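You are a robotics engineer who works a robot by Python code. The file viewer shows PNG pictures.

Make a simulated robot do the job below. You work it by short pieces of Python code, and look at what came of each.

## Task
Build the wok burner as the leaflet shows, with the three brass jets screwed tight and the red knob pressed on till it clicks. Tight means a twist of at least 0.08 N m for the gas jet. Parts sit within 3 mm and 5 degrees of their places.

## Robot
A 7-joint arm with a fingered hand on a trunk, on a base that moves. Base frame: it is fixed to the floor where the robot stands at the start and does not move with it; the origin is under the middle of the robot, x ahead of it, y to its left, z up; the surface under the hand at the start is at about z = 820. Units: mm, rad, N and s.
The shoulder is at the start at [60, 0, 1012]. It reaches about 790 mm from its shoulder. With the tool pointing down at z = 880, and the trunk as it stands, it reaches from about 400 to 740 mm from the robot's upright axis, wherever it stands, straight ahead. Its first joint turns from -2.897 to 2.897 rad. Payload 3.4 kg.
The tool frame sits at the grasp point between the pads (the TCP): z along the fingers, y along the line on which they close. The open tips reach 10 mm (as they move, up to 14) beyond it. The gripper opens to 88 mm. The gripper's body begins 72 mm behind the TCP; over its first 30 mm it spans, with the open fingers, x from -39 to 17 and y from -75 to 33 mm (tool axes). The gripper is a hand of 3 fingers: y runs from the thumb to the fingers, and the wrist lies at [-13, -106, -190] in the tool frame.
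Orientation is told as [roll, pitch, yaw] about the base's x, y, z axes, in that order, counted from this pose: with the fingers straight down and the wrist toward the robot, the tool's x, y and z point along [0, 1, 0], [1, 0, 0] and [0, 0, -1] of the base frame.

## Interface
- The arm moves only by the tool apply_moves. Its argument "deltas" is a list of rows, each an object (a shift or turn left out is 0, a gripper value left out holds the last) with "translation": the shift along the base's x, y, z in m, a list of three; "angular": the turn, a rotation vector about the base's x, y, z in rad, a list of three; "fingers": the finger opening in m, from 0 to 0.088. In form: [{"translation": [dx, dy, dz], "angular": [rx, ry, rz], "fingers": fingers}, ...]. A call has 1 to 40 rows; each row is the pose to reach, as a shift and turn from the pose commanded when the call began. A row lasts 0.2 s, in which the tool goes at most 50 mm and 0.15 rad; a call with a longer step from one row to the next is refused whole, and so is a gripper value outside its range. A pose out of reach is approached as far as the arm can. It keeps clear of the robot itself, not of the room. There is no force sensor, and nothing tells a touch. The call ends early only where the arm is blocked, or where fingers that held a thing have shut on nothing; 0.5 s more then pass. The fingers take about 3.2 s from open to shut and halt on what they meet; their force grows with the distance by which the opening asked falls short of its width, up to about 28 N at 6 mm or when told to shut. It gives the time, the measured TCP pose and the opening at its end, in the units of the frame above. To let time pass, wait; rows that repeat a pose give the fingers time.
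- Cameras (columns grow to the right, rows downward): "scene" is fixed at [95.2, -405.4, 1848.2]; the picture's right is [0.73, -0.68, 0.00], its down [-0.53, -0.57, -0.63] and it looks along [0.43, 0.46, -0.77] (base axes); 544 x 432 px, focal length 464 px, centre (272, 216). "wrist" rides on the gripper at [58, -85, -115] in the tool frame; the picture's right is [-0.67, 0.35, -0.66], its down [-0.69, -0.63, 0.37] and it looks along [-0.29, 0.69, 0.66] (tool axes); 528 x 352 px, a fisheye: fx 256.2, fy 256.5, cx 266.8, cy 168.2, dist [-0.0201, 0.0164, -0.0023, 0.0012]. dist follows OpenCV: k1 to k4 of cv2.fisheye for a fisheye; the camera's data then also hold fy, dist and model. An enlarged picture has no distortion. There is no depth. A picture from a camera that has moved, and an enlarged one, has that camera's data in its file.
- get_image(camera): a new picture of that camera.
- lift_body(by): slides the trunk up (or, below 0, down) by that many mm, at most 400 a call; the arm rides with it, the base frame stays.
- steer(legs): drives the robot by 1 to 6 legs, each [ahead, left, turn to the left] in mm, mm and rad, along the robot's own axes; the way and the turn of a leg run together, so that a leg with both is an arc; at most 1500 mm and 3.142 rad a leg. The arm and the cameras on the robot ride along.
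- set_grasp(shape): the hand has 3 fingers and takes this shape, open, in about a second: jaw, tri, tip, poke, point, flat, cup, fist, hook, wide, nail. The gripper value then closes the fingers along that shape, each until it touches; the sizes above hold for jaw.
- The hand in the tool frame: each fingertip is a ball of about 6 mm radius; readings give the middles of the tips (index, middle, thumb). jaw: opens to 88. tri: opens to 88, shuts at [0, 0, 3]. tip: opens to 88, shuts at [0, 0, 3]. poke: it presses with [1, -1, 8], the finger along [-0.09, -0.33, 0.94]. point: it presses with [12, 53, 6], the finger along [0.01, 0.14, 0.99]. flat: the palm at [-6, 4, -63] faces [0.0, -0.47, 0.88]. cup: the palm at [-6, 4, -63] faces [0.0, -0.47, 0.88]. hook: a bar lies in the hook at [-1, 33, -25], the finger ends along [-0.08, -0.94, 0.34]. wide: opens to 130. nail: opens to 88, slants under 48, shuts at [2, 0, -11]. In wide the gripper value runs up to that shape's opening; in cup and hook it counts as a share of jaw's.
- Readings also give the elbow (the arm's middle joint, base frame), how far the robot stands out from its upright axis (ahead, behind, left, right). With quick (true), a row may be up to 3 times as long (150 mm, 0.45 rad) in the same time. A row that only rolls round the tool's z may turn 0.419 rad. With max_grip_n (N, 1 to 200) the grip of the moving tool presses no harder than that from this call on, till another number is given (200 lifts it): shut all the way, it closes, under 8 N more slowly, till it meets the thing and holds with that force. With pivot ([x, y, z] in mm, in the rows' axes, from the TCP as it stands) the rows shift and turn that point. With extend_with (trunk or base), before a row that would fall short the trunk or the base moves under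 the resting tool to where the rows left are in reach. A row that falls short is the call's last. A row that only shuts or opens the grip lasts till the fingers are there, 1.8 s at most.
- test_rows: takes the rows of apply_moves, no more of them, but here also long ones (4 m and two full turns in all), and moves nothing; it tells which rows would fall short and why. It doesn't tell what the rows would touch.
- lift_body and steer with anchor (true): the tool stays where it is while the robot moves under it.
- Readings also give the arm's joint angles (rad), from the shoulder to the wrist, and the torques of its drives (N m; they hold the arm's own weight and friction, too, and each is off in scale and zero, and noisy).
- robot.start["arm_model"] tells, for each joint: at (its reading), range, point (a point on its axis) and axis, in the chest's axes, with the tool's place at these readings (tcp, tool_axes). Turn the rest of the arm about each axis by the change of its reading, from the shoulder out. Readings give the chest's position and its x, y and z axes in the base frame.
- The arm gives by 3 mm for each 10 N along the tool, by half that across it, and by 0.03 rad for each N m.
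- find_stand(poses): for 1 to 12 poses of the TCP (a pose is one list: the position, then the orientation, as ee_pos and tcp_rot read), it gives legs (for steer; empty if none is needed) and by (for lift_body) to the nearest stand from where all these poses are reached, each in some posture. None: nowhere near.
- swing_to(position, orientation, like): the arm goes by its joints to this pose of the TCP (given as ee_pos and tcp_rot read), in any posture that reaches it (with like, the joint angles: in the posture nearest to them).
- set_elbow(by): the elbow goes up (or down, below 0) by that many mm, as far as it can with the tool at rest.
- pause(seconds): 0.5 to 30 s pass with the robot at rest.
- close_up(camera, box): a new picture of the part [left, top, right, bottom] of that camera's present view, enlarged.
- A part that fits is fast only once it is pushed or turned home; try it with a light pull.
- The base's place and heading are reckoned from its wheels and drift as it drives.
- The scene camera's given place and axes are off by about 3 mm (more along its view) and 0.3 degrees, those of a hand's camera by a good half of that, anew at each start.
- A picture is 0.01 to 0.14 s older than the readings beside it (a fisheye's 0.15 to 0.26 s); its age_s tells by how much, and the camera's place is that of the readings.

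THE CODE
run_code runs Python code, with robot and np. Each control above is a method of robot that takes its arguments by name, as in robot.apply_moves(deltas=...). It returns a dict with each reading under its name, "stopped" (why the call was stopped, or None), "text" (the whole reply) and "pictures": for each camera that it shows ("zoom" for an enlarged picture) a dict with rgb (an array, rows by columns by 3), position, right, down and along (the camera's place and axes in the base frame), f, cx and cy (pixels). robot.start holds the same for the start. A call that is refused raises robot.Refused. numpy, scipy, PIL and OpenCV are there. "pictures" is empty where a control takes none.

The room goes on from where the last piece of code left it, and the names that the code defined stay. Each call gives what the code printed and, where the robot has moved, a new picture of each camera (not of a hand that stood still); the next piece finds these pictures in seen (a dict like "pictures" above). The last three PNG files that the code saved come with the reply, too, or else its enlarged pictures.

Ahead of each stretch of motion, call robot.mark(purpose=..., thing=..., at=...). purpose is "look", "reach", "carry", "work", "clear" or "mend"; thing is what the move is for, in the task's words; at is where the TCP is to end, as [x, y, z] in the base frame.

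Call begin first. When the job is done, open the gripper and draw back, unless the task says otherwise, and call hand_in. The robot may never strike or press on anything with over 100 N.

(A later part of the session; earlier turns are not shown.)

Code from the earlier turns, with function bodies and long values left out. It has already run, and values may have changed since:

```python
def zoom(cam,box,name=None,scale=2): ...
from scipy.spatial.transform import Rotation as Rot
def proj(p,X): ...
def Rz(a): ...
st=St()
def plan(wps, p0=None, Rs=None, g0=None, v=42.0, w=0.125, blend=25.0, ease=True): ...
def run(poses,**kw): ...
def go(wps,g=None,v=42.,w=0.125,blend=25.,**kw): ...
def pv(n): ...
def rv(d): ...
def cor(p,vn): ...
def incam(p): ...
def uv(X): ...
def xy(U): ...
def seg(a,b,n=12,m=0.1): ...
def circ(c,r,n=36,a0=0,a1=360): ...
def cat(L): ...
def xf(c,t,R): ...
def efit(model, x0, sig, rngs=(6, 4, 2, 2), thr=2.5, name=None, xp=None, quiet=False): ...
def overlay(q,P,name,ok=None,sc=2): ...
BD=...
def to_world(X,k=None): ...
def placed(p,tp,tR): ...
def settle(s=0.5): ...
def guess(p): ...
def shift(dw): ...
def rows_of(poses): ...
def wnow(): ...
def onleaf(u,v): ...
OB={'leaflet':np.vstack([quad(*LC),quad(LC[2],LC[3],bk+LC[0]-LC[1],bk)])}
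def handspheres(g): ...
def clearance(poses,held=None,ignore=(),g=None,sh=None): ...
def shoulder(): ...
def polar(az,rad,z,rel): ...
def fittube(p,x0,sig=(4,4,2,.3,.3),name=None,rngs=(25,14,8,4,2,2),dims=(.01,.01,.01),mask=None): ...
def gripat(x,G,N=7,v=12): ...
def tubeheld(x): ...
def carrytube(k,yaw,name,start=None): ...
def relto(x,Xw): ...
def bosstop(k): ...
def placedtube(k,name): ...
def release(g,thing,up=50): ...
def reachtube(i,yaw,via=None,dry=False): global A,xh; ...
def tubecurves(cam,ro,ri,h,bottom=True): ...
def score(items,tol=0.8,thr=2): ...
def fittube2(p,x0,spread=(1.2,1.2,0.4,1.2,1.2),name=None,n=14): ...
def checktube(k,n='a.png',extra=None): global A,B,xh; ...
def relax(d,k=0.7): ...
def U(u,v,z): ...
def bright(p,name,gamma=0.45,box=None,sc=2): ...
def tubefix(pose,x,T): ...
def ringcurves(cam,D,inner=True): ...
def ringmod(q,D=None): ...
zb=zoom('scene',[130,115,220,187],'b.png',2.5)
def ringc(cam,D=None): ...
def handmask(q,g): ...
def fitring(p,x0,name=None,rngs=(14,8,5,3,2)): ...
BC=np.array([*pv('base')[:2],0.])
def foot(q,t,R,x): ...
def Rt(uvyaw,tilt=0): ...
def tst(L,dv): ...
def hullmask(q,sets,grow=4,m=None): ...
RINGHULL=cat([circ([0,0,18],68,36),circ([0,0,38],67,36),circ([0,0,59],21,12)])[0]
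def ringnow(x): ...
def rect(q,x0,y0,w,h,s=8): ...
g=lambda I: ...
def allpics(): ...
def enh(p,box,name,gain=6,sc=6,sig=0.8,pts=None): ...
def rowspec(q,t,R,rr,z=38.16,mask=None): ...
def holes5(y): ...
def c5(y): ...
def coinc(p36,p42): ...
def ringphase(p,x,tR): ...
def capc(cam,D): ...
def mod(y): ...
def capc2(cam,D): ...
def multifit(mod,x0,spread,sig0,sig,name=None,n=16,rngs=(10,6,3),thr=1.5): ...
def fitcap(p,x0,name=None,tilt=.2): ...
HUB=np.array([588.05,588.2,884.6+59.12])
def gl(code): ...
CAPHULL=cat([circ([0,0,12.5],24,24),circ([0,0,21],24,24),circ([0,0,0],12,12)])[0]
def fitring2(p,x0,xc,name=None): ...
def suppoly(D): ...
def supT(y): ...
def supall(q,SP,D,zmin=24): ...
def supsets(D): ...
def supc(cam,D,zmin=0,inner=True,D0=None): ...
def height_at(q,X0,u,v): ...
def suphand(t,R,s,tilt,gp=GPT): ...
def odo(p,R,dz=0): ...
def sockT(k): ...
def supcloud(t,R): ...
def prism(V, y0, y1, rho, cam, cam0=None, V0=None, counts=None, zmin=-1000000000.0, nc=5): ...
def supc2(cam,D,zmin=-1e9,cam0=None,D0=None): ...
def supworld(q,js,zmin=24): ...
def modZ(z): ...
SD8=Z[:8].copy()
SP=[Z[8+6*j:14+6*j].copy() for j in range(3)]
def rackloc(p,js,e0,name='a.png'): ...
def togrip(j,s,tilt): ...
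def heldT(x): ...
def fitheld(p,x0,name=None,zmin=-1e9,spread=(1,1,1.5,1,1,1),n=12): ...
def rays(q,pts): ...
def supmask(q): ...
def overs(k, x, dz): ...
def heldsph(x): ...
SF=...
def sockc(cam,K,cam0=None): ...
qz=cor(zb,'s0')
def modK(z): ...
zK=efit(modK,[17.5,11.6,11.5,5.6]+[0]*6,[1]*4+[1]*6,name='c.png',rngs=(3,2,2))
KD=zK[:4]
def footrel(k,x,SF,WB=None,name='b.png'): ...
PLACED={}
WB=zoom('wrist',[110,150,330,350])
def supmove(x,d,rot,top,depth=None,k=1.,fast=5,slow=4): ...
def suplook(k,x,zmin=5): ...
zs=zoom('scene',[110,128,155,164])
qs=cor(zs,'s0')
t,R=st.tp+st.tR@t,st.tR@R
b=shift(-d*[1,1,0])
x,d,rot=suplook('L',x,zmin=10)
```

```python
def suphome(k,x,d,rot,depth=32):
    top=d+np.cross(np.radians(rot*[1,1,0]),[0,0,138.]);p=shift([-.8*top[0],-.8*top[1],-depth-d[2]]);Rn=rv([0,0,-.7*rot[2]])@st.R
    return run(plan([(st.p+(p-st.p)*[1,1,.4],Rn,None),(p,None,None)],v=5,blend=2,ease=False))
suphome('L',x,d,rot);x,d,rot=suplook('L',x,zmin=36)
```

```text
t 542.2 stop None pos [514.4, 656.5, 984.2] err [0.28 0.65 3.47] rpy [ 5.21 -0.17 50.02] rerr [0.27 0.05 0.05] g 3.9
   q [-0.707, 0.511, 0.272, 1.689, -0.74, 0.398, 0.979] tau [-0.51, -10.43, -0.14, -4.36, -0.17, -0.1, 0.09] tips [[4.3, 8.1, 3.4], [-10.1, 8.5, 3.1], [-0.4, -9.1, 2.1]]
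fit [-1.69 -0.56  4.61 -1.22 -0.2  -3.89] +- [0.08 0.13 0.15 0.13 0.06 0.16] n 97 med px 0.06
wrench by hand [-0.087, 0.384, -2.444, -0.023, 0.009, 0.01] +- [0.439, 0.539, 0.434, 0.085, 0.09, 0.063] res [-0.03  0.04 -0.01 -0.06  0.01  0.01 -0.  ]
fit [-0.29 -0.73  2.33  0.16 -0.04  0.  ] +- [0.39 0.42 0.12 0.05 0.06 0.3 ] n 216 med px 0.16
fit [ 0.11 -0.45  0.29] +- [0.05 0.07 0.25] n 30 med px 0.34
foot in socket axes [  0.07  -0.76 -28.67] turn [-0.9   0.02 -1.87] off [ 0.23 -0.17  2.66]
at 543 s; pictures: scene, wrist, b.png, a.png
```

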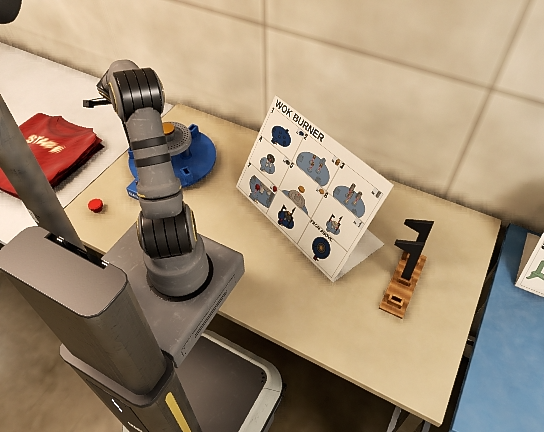

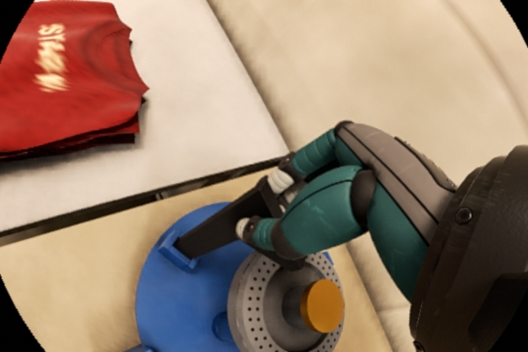

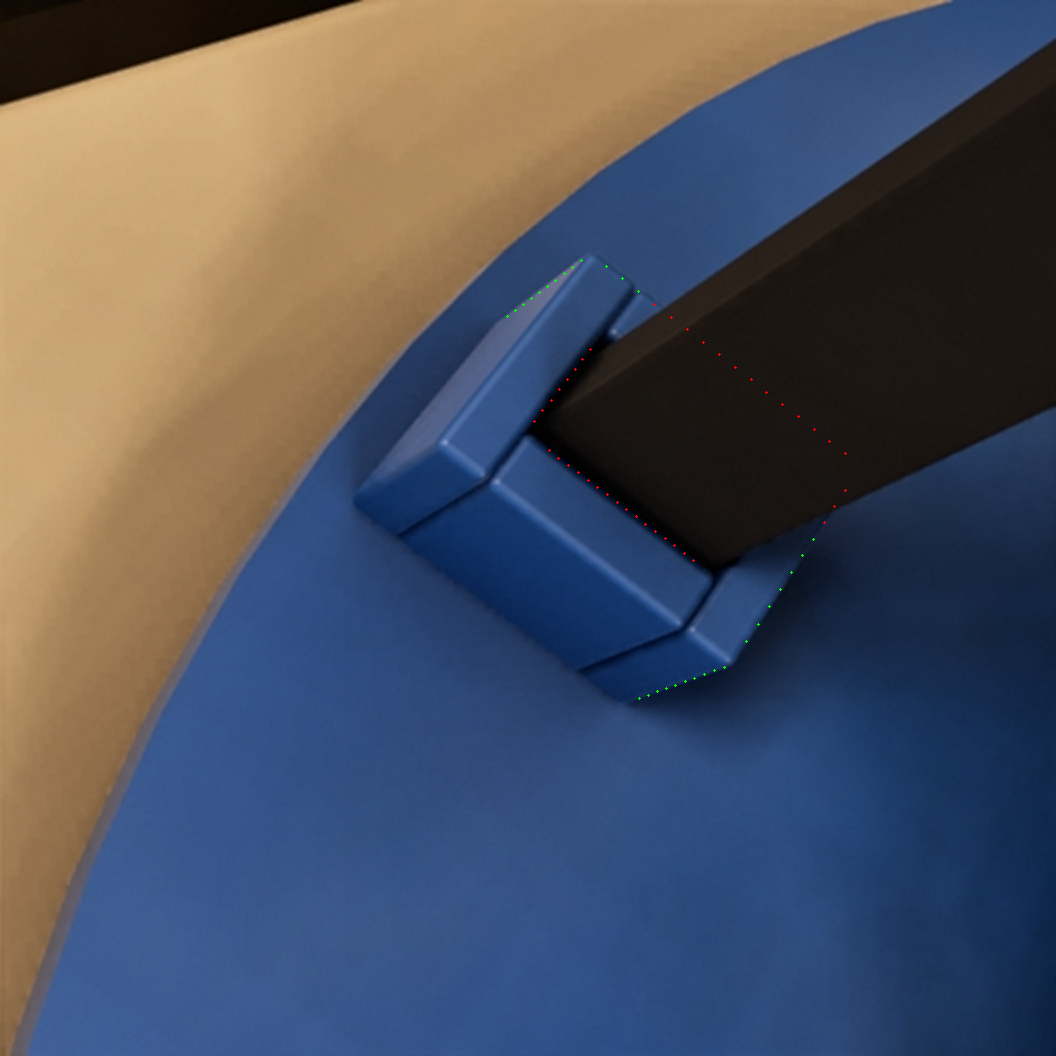

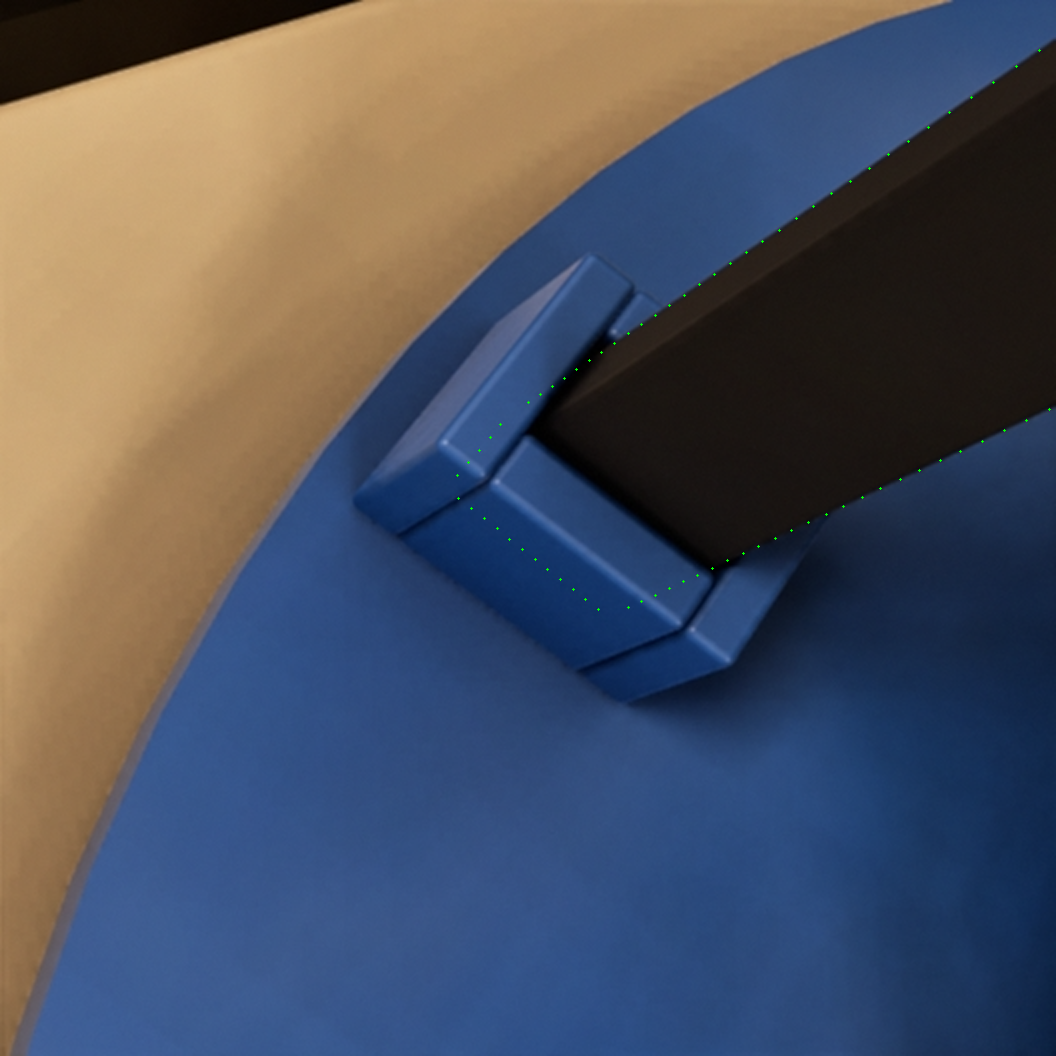

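```python
ts,Rs_=sockT('L');PLACED['L']=(ts-[0,0,29.3],Rs_);OB['supL']=supcloud(*PLACED['L'])
E0=np.array([2.5,2.,0]);t_,R_=supT(SP[1]);pg,Rg=odo(*suphand(t_+E0,R_,1,12))
W=[(st.p+[0,0,80],Rt(30,-4),30),(U(725,200,1075),Rt(18,0),32),(U(700,-60,1075),Rt(10,4),None),(U(615,-290,1070),Rt(2,10),None),(pg+xy([-8,0,75]),Rg,None),(pg+[0,0,45],Rg,None),(pg+[0,0,12],Rg,32)]
ps=plan(W,g0=24,blend=24);clearance(ps);print(robot.test_rows(deltas=rows_of(ps))['text']);print(np.round([uv(to_world(p)) for p,_,_ in ps[:4]+ps[-6:]]))
```

```text
rows 27 wrist dist 293 468 {'leaflet': (36, 22, 2), 'sup2': (7, 26, 10), 'sup3': (24, 26, 7), 'supL': (6, 0, 10)}
every row is in reach
fingertips at the last pose, as now bent (base frame): [[764.0, -171.0, 977.0], [768.0, -183.0, 981.0], [749.0, -179.0, 978.0]]
[[ 691.  467.  995.]
 [ 691.  467. 1022.]
 [ 693.  456. 1053.]
 [ 697.  422. 1063.]
 [ 624. -306. 1065.]
 [ 637. -344. 1057.]
 [ 652. -379. 1046.]
 [ 664. -397. 1020.]
 [ 667. -399.  995.]
 [ 668. -399.  981.]]
at 543 s; pictures: scene, wrist
```

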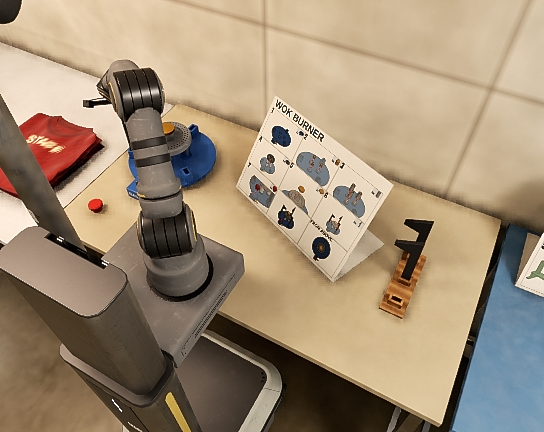

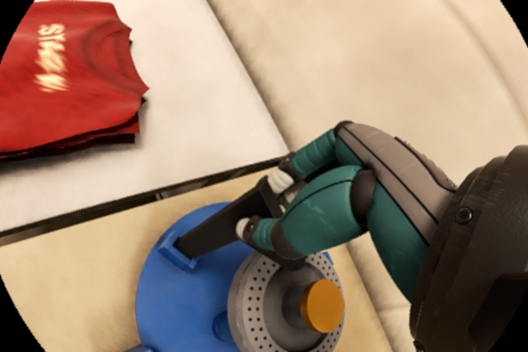

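```python
robot.mark(purpose='clear',thing='pan support',at=(st.p+[0,0,80]).tolist())
p1=shift(Rs_@[0,-.8,2]);R1=rv([0,0,1.2])@st.R;run([(p1,R1,None),(p1,R1,24)])
robot.mark(purpose='reach',thing='pan support',at=pg.tolist())
go(W,blend=24);settle();st.s,st.tilt=1,12
SW1=zoom('wrist',[100,90,330,320]);rackloc(SW1,[1,2],E0);p,R=togrip(1,1,12);zs=zoom('scene',[95,90,195,170],'b.png',2.5)
```

```text
t 544.1 stop None pos [514.1, 654.8, 983.3] err [ 0.52 -0.45  0.57] rpy [ 5.1  -0.06 51.11] rerr [ 0.11  0.04 -0.06] g 21.1
   q [-0.695, 0.51, 0.283, 1.696, -0.735, 0.389, 0.956] tau [-0.01, -11.88, 0.1, -4.78, -0.14, -0.25, 0.11] tips [[4.5, 17.4, 4.2], [-9.3, 18.4, 2.8], [-0.5, -18.6, 2.6]]
t 550.6 stop None pos [756.4, -177.5, 980.6] err [-0.79 -1.93 -0.42] rpy [-11.69  -0.29  18.05] rerr [ 0.33 -0.14 -0.02] g 29.2
   q [-1.422, -0.799, -2.288, 1.508, -0.091, 0.583, -1.187] tau [0.41, 11.37, 2.86, -3.91, 0.22, -0.24, 0.11] tips [[5.5, 21.4, 3.5], [-9.8, 22.3, 2.8], [-0.1, -22.2, 3.5]]
fit [-4.81 -2.81  0.22  0.05  0.14 -0.23] +- [0.12 0.06 0.12 0.07 0.08 0.06] n 165 med px 0.1
shift uv [  2.71   0.67 -12.14] turn uv [-0.33  0.06  0.22]
at 551 s; pictures: scene, wrist, a.png, b.png
```

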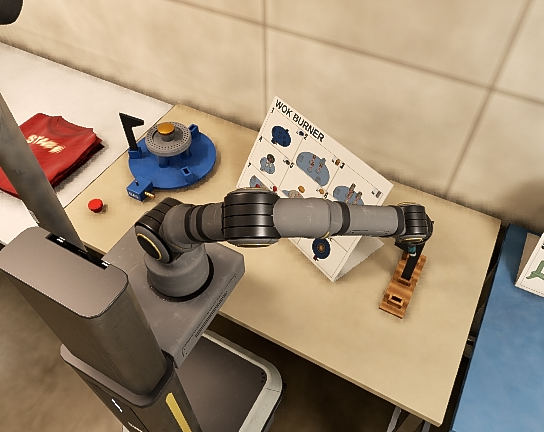

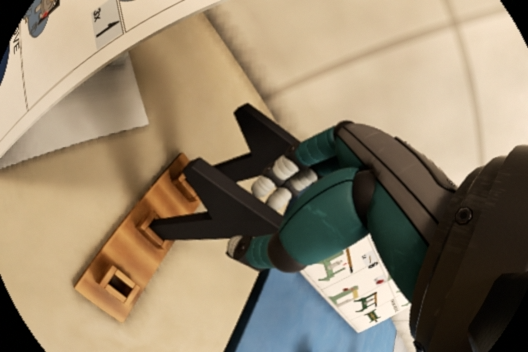

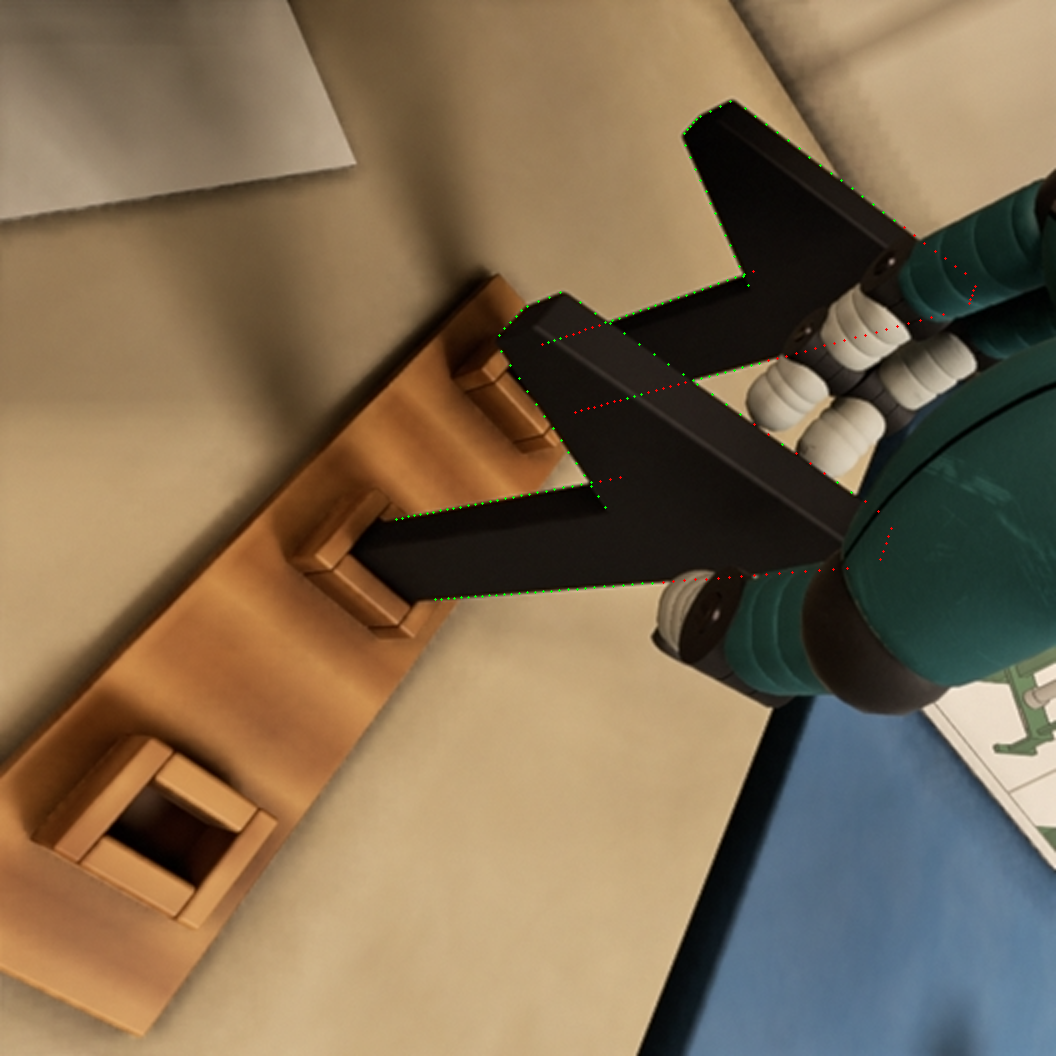

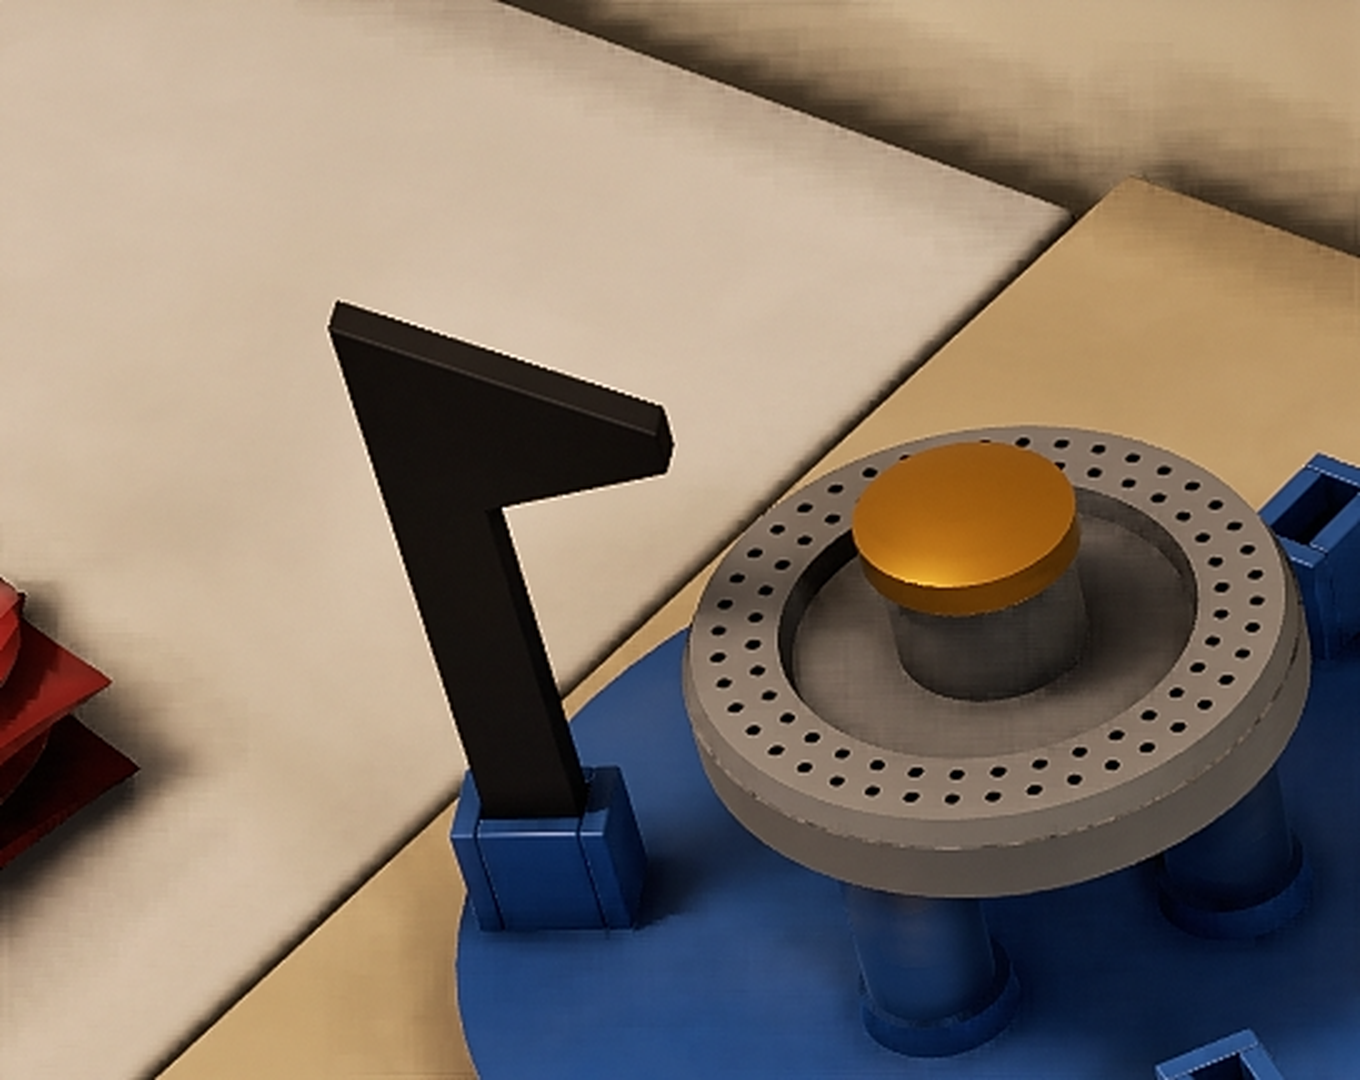

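```python
def supcheck(k,zs,name=None,zmin=34,mask=None):
    qs=cor(zs,'s0');ts,Rs_=sockT(k);c0=Rs_.T@(qs['position']-ts);qs['mask']=mask
    def mod(e):
        t=ts+Rs_@e[:3];R=Rs_@rv(e[3:]);return [(qs,*xf(supc2(R.T@(qs['position']-t),SD8,zmin,c0),t,R))]
    return efit(mod,[0,0,-29.3,0,0,0],[.4,.3,3,.15,1,2],name=name,thr=4)
supcheck('L',zs);print(uv(st.last['elbow']))
pG,RG_=p,R;x=np.array([-.7,0,4,0,0,0.]);p,R=overs('B',x,7)
def pathB(p0,p,R): return [(p0+xy([-3,0,55]),None,None),(U(610,-370,1100),Rt(4,12),None),(U(600,-200,1130),Rt(20,12),None),(U(680,50,1130),Rt(50,12),None),(U(830,290,1115),Rt(85,12),None),(p+[0,0,70],R,None),(p,R,None)]
ps=plan(pathB(pG,p,R),p0=pG,v=38,blend=28);clearance(ps,held=heldsph(x),g=8,ignore=('sup2',));print(robot.test_rows(deltas=rows_of(ps))['text'])
```

```text
fit [  0.01   0.02 -30.38  -0.01   0.    -0.66] +- [0.15 0.28 0.4  0.14 0.08 0.28] n 123 med px 0.1
[ 354.44 -166.26 1276.3 ]
rows 30 wrist dist 309 530 {'leaflet': (37, 7, 23), 'sup3': (31, 0, 7), 'burner': (4, 29, 23), 'ring': (33, 27, 23)}
every row is in reach
fingertips at the last pose, as now bent (base frame): [[684.0, 634.0, 1016.0], [696.0, 638.0, 1019.0], [701.0, 593.0, 1017.0]]
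at 551 s; pictures: scene, wrist
```

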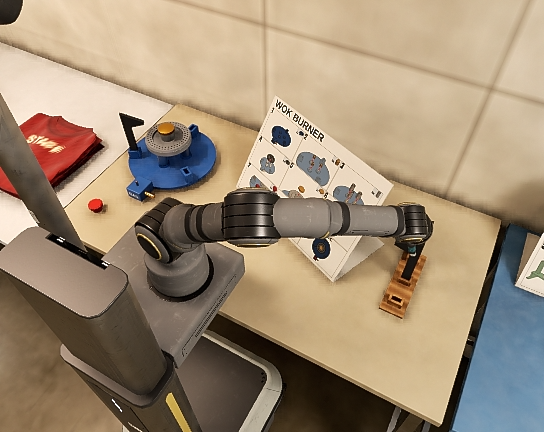

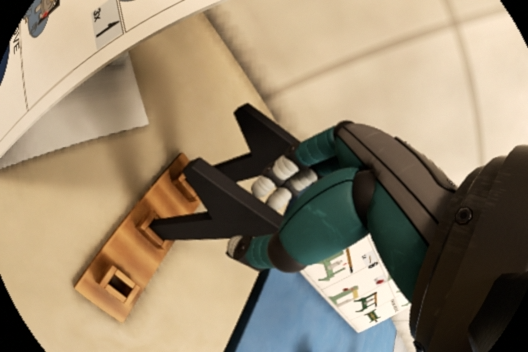

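```python
def supgrip(p,R):
    d=p-st.p;run([(st.p+d*[.6,.6,.3],R,28),(st.p+d*[1,1,.7],R,23),(p,R,18)]);run([(p,R,0)],max_grip_n=7);run([(p,R,0)],max_grip_n=13);settle()
err=np.array(st.last['ee_pos'])-st.p;supgrip(pG+.3*err,RG_)
st.boxes=[[135,125,300,290],[118,185,206,273],[40,100,290,350]]
SH=zoom('wrist',st.boxes[0]);x=fitheld(SH,[-.7,0,3.5,0,0,-1],'a.png',zmin=24,spread=(.7,.7,.7,.3,.3,1));wnow()
```

```text
t 552.3 stop None pos [759.5, -175.9, 968.8] err [ 0.18 -1.21  0.05] rpy [-12.38   0.    18.05] rerr [-0.08 -0.04 -0.24] g 19.7
   q [-1.44, -0.82, -2.302, 1.513, -0.11, 0.546, -1.185] tau [0.04, 10.71, 2.74, -3.9, 0.14, -0.18, 0.09] tips [[4.6, 13.2, 2.7], [-8.7, 15.2, 4.2], [0.1, -12.0, 1.3]]
t 554.1 stop None pos [759.6, -175.9, 968.7] err [ 0.28 -1.21 -0.05] rpy [-12.38   0.    18.05] rerr [-0.08 -0.04 -0.24] g 11.7
   q [-1.44, -0.82, -2.302, 1.513, -0.11, 0.546, -1.185] tau [0.08, 11.57, 2.83, -4.06, 0.16, -0.12, 0.11] tips [[4.9, 8.3, 2.5], [-9.3, 6.4, 2.7], [0.7, -11.8, 2.7]]
t 554.6 stop None pos [759.6, -175.9, 968.9] err [ 0.28 -1.21  0.15] rpy [-12.38   0.    18.05] rerr [-0.08 -0.04 -0.24] g 9.2
   q [-1.44, -0.82, -2.302, 1.513, -0.11, 0.548, -1.185] tau [0.06, 10.46, 2.78, -4.17, 0.17, -0.12, 0.11] tips [[4.7, 6.2, 2.6], [-9.3, 6.4, 2.7], [0.1, -11.1, 1.9]]
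fit [ 1.18 -2.42  3.43 -0.84 -0.24 -2.8 ] +- [0.05 0.15 0.27 0.16 0.15 0.19] n 96 med px 0.07
wrench by hand [-1.83, 1.816, 2.221, -0.206, 0.084, -0.154] +- [0.426, 0.483, 0.418, 0.088, 0.085, 0.065] res [-0.28  0.61 -0.4   0.4  -0.01 -0.06  0.  ]
at 555 s; pictures: scene, wrist, a.png
```

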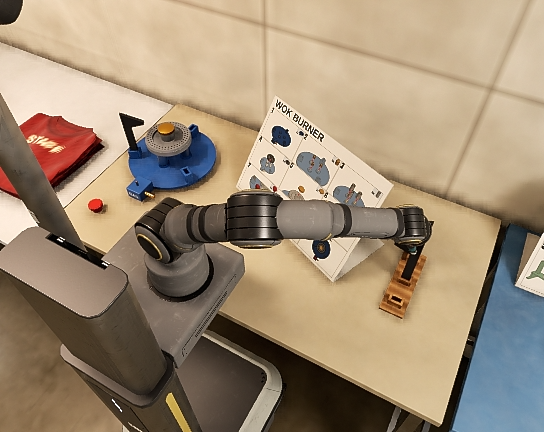

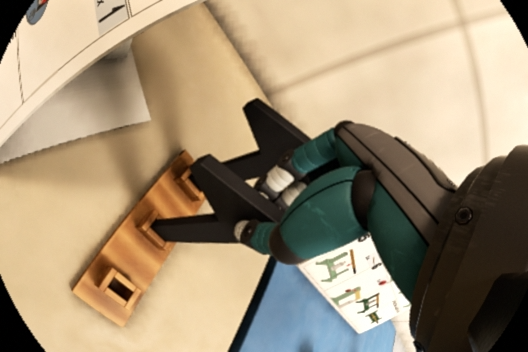

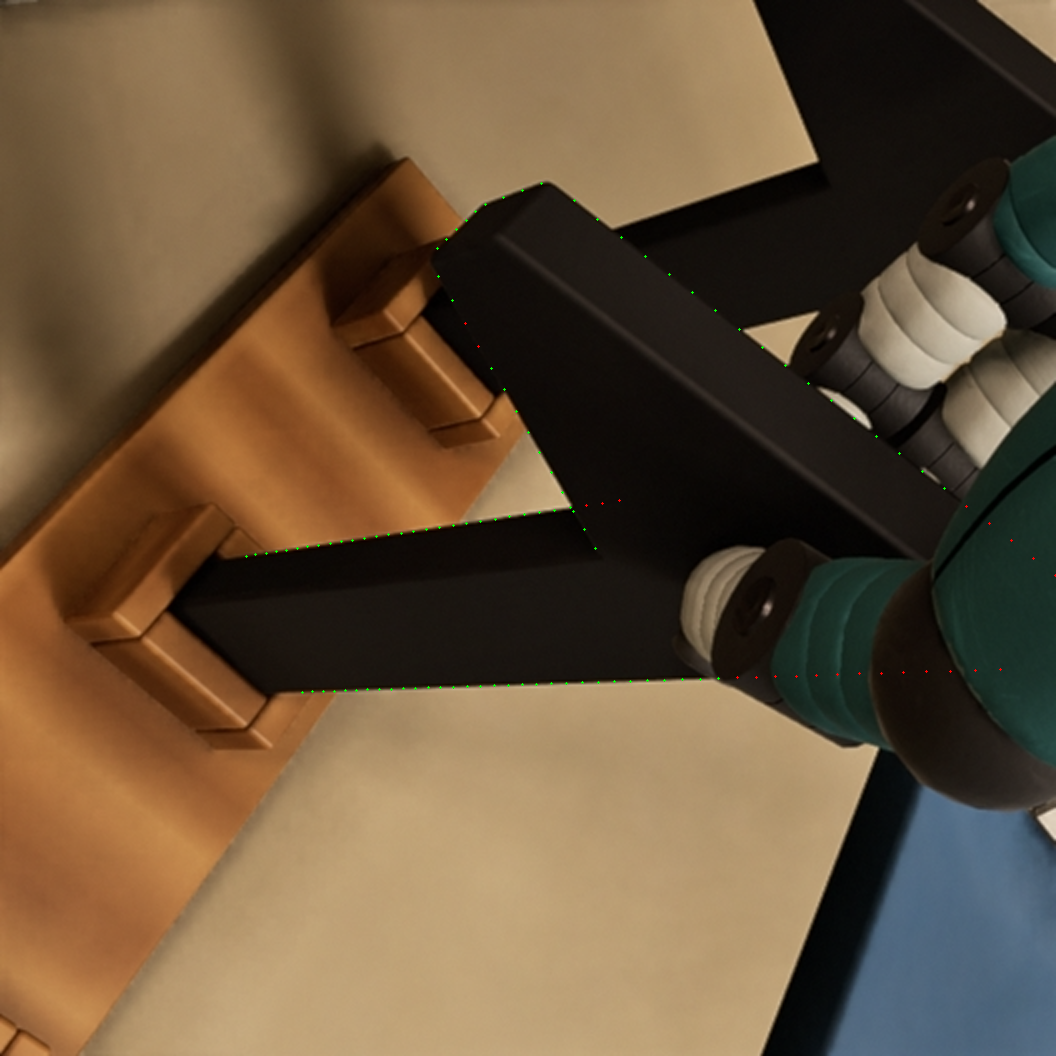

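```python
OB.pop('sup2');p,R=overs('B',x,9)
robot.mark(purpose='carry',thing='pan support',at=(p-[0,0,39]).tolist())
p0=st.p+[0,0,17];ps=[(st.p+[0,0,z],st.R,None) for z in(3,9,17)]+plan(pathB(st.p+[0,0,10],p,R),p0=p0,v=38,blend=28);clearance(ps,held=heldsph(x),g=8);t=robot.test_rows(deltas=rows_of(ps))['text'];print(t)
if t.startswith('every'):
    run(ps);settle();x,d,rot=suplook('B',x);zs=zoom('scene',[150,75,240,147],'c.png',2.5)
```

```text
rows 32 wrist dist 309 536 {'leaflet': (38, 9, 23), 'sup3': (27, 0, 7), 'burner': (6, 31, 23), 'ring': (33, 29, 23)}
every row is in reach
fingertips at the last pose, as now bent (base frame): [[690.0, 620.0, 1019.0], [703.0, 624.0, 1021.0], [700.0, 604.0, 1020.0]]
t 562.6 stop None pos [696.7, 616.7, 1022.8] err [0.35 0.8  0.94] rpy [-11.92  -0.11 110.41] rerr [ 0.08  0.12 -0.16] g 6.6
   q [-0.586, 0.82, -0.267, 1.052, 0.881, 1.002, -1.63] tau [-0.22, -17.29, -1.52, -5.94, 0.61, -0.12, 0.08] tips [[5.6, 6.2, 1.6], [-9.6, 4.8, 3.0], [0.4, -12.0, 1.9]]
fit [ 0.85 -2.96  3.73 -0.78  0.6  -3.45] +- [0.05 0.13 0.23 0.14 0.13 0.15] n 101 med px 0.05
wrench by hand [-0.461, -0.49, 3.421, 0.036, -0.057, -0.009] +- [0.514, 0.358, 0.306, 0.077, 0.092, 0.062] res [ 0.01 -0.24  0.11  0.29  0.01 -0.03 -0.01]
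fit [-0.48 -0.7   0.56  0.1  -0.18 -0.  ] +- [0.23 0.54 0.15 0.04 0.06 0.3 ] n 288 med px 0.16
fit [ 0.3  -0.75  0.3 ] +- [0.05 0.03 0.26] n 54 med px 0.4
foot in socket axes [-3.58  1.38 10.27] turn [-0.95  0.72 -1.04] off [-0.01 -0.48 -0.52]
at 564 s; pictures: scene, wrist, b.png, a.png, c.png
```

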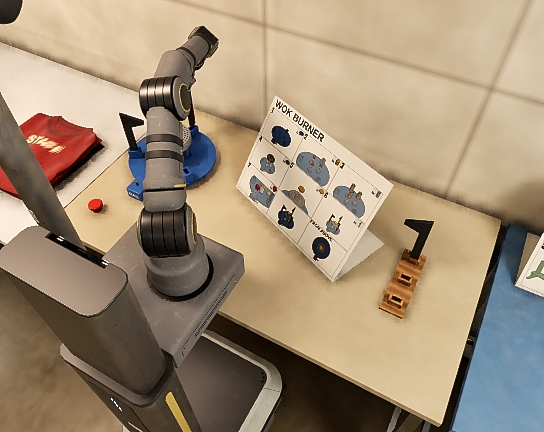

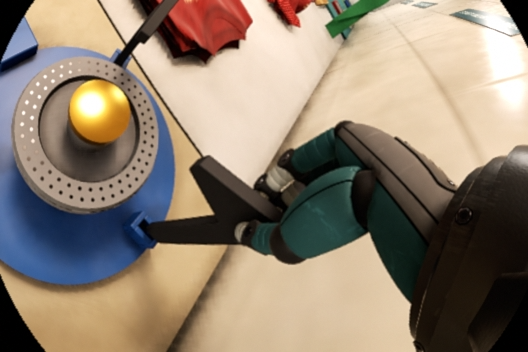

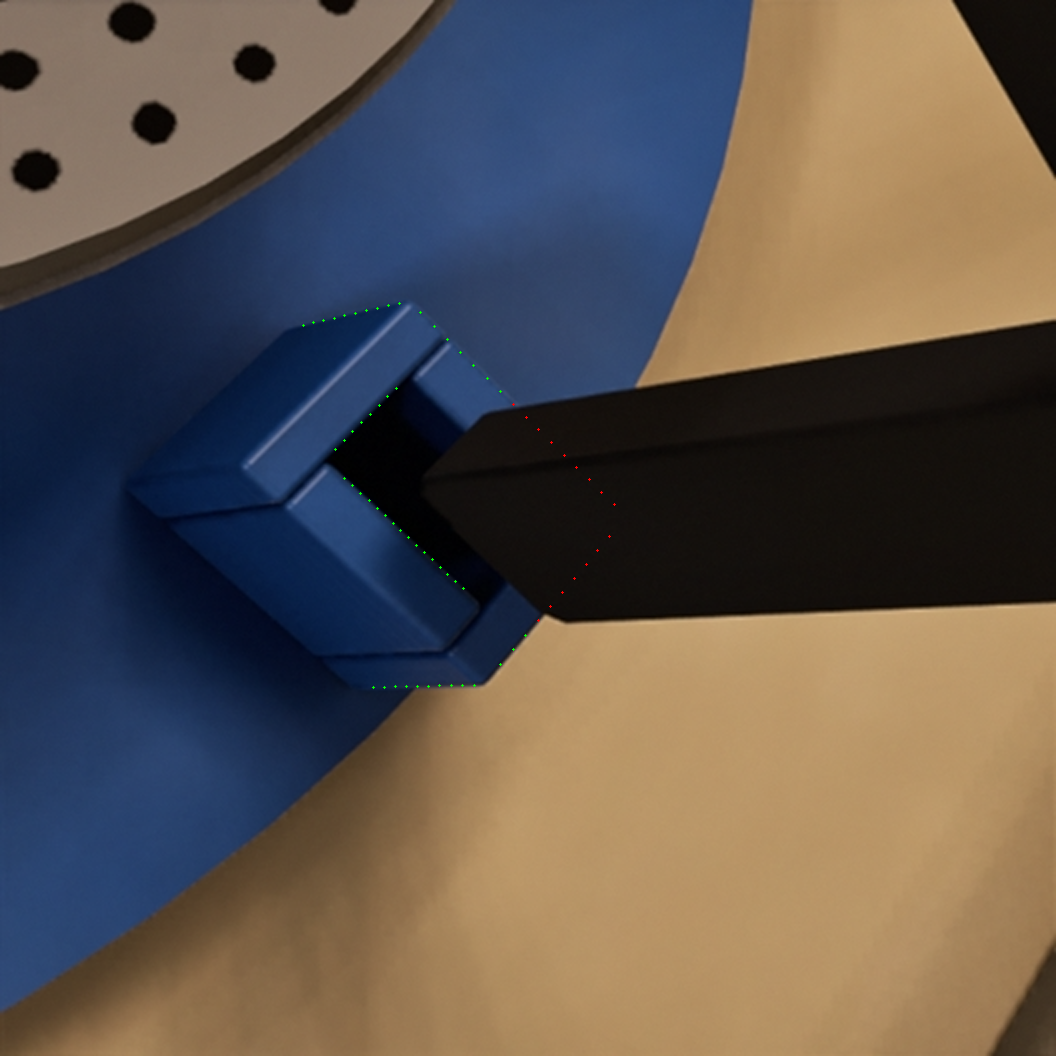

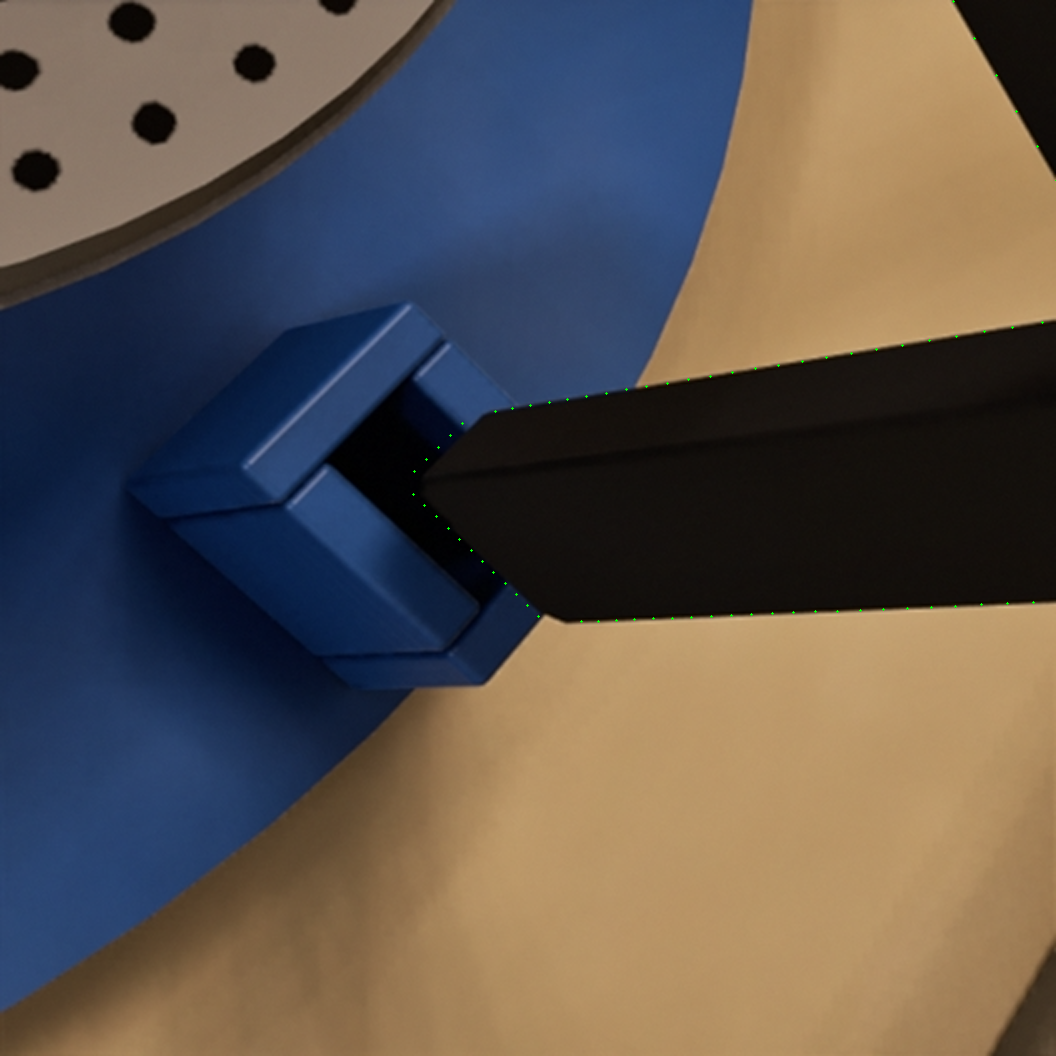

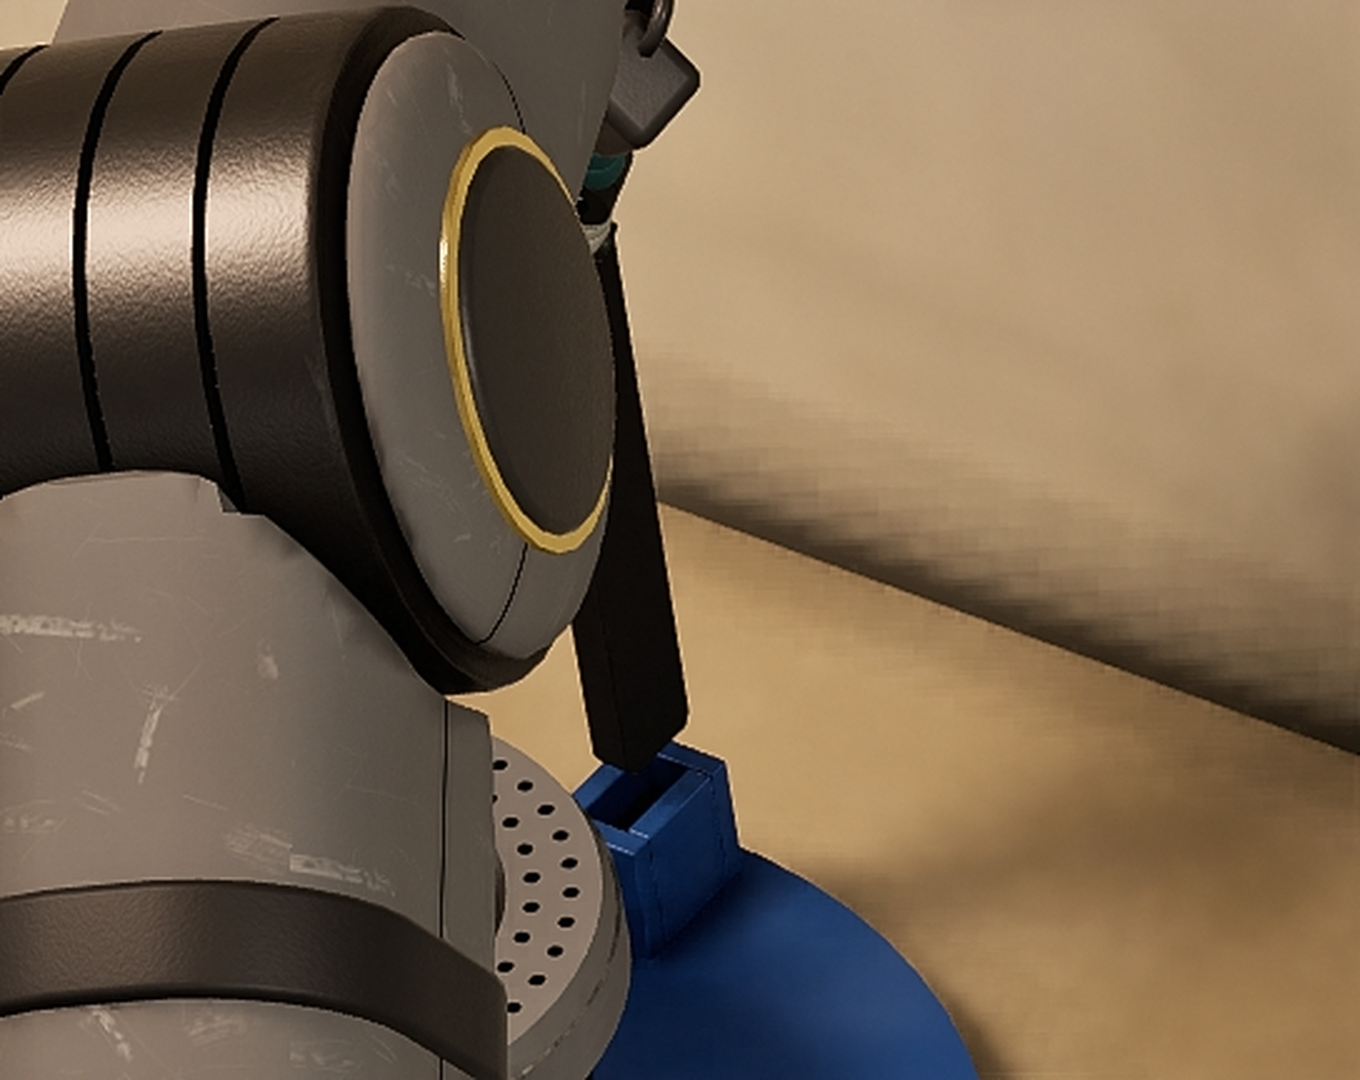

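```python
def scenefoot(k,x,name='c.png',zmax=40):
    q0=cor(seen['scene'],'s0');ts,Rs_=sockT(k);a=proj(q0,ts+[0,0,10]);zs=zoom('scene',[int(a[0])-25,int(a[1])-20,int(a[0])+25,int(a[1])+20]);qs=cor(zs,'s0');t,R=heldT(x);t,R=st.tp+st.tR@t,st.tR@R
    overlay(qs,np.vstack([xf(supc2(R.T@(qs['position']-t),SD8),t,R)[0],xf(sockc(Rs_.T@(qs['position']-ts),KD),ts,Rs_)[0]]),name);print('drawn offset',Rs_.T@(t-ts))
supmove(x,d,rot*[.6,.6,1],3,fast=4);x,d,rot=suplook('B',x);scenefoot('B',x)
```

```text
t 564.6 stop None pos [693.4, 618.3, 1015.1] err [0.32 0.64 0.48] rpy [-11.57   0.8  111.44] rerr [-0.22 -0.12 -0.17] g 8.2
   q [-0.595, 0.834, -0.265, 1.045, 0.867, 1.005, -1.63] tau [-0.43, -17.29, -1.3, -5.8, 0.61, -0.13, 0.08] tips [[5.1, 6.5, 1.6], [-9.6, 4.8, 3.0], [0.4, -12.0, 1.9]]
fit [ 0.98 -2.6   3.49 -0.4   0.7  -6.  ] +- [0.05 0.12 0.21 0.15 0.13 0.16] n 101 med px 0.05
wrench by hand [-0.63, -0.443, 3.477, 0.01, -0.07, -0.028] +- [0.509, 0.359, 0.307, 0.077, 0.092, 0.061] res [-0.03 -0.26  0.1   0.29  0.   -0.03 -0.01]
fit [-0.57 -1.26  0.77  0.08 -0.19  0.  ] +- [0.23 0.52 0.14 0.04 0.06 0.3 ] n 287 med px 0.15
fit [ 0.66 -0.17 -0.08] +- [0.05 0.07 0.35] n 37 med px 0.24
foot in socket axes [-0.2   1.47  2.86] turn [ 0.38  0.57 -2.27] off [-0.5  -0.92 -0.91]
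drawn offset [0.46 1.3  2.86]
at 565 s; pictures: scene, wrist, b.png, a.png, c.png
```

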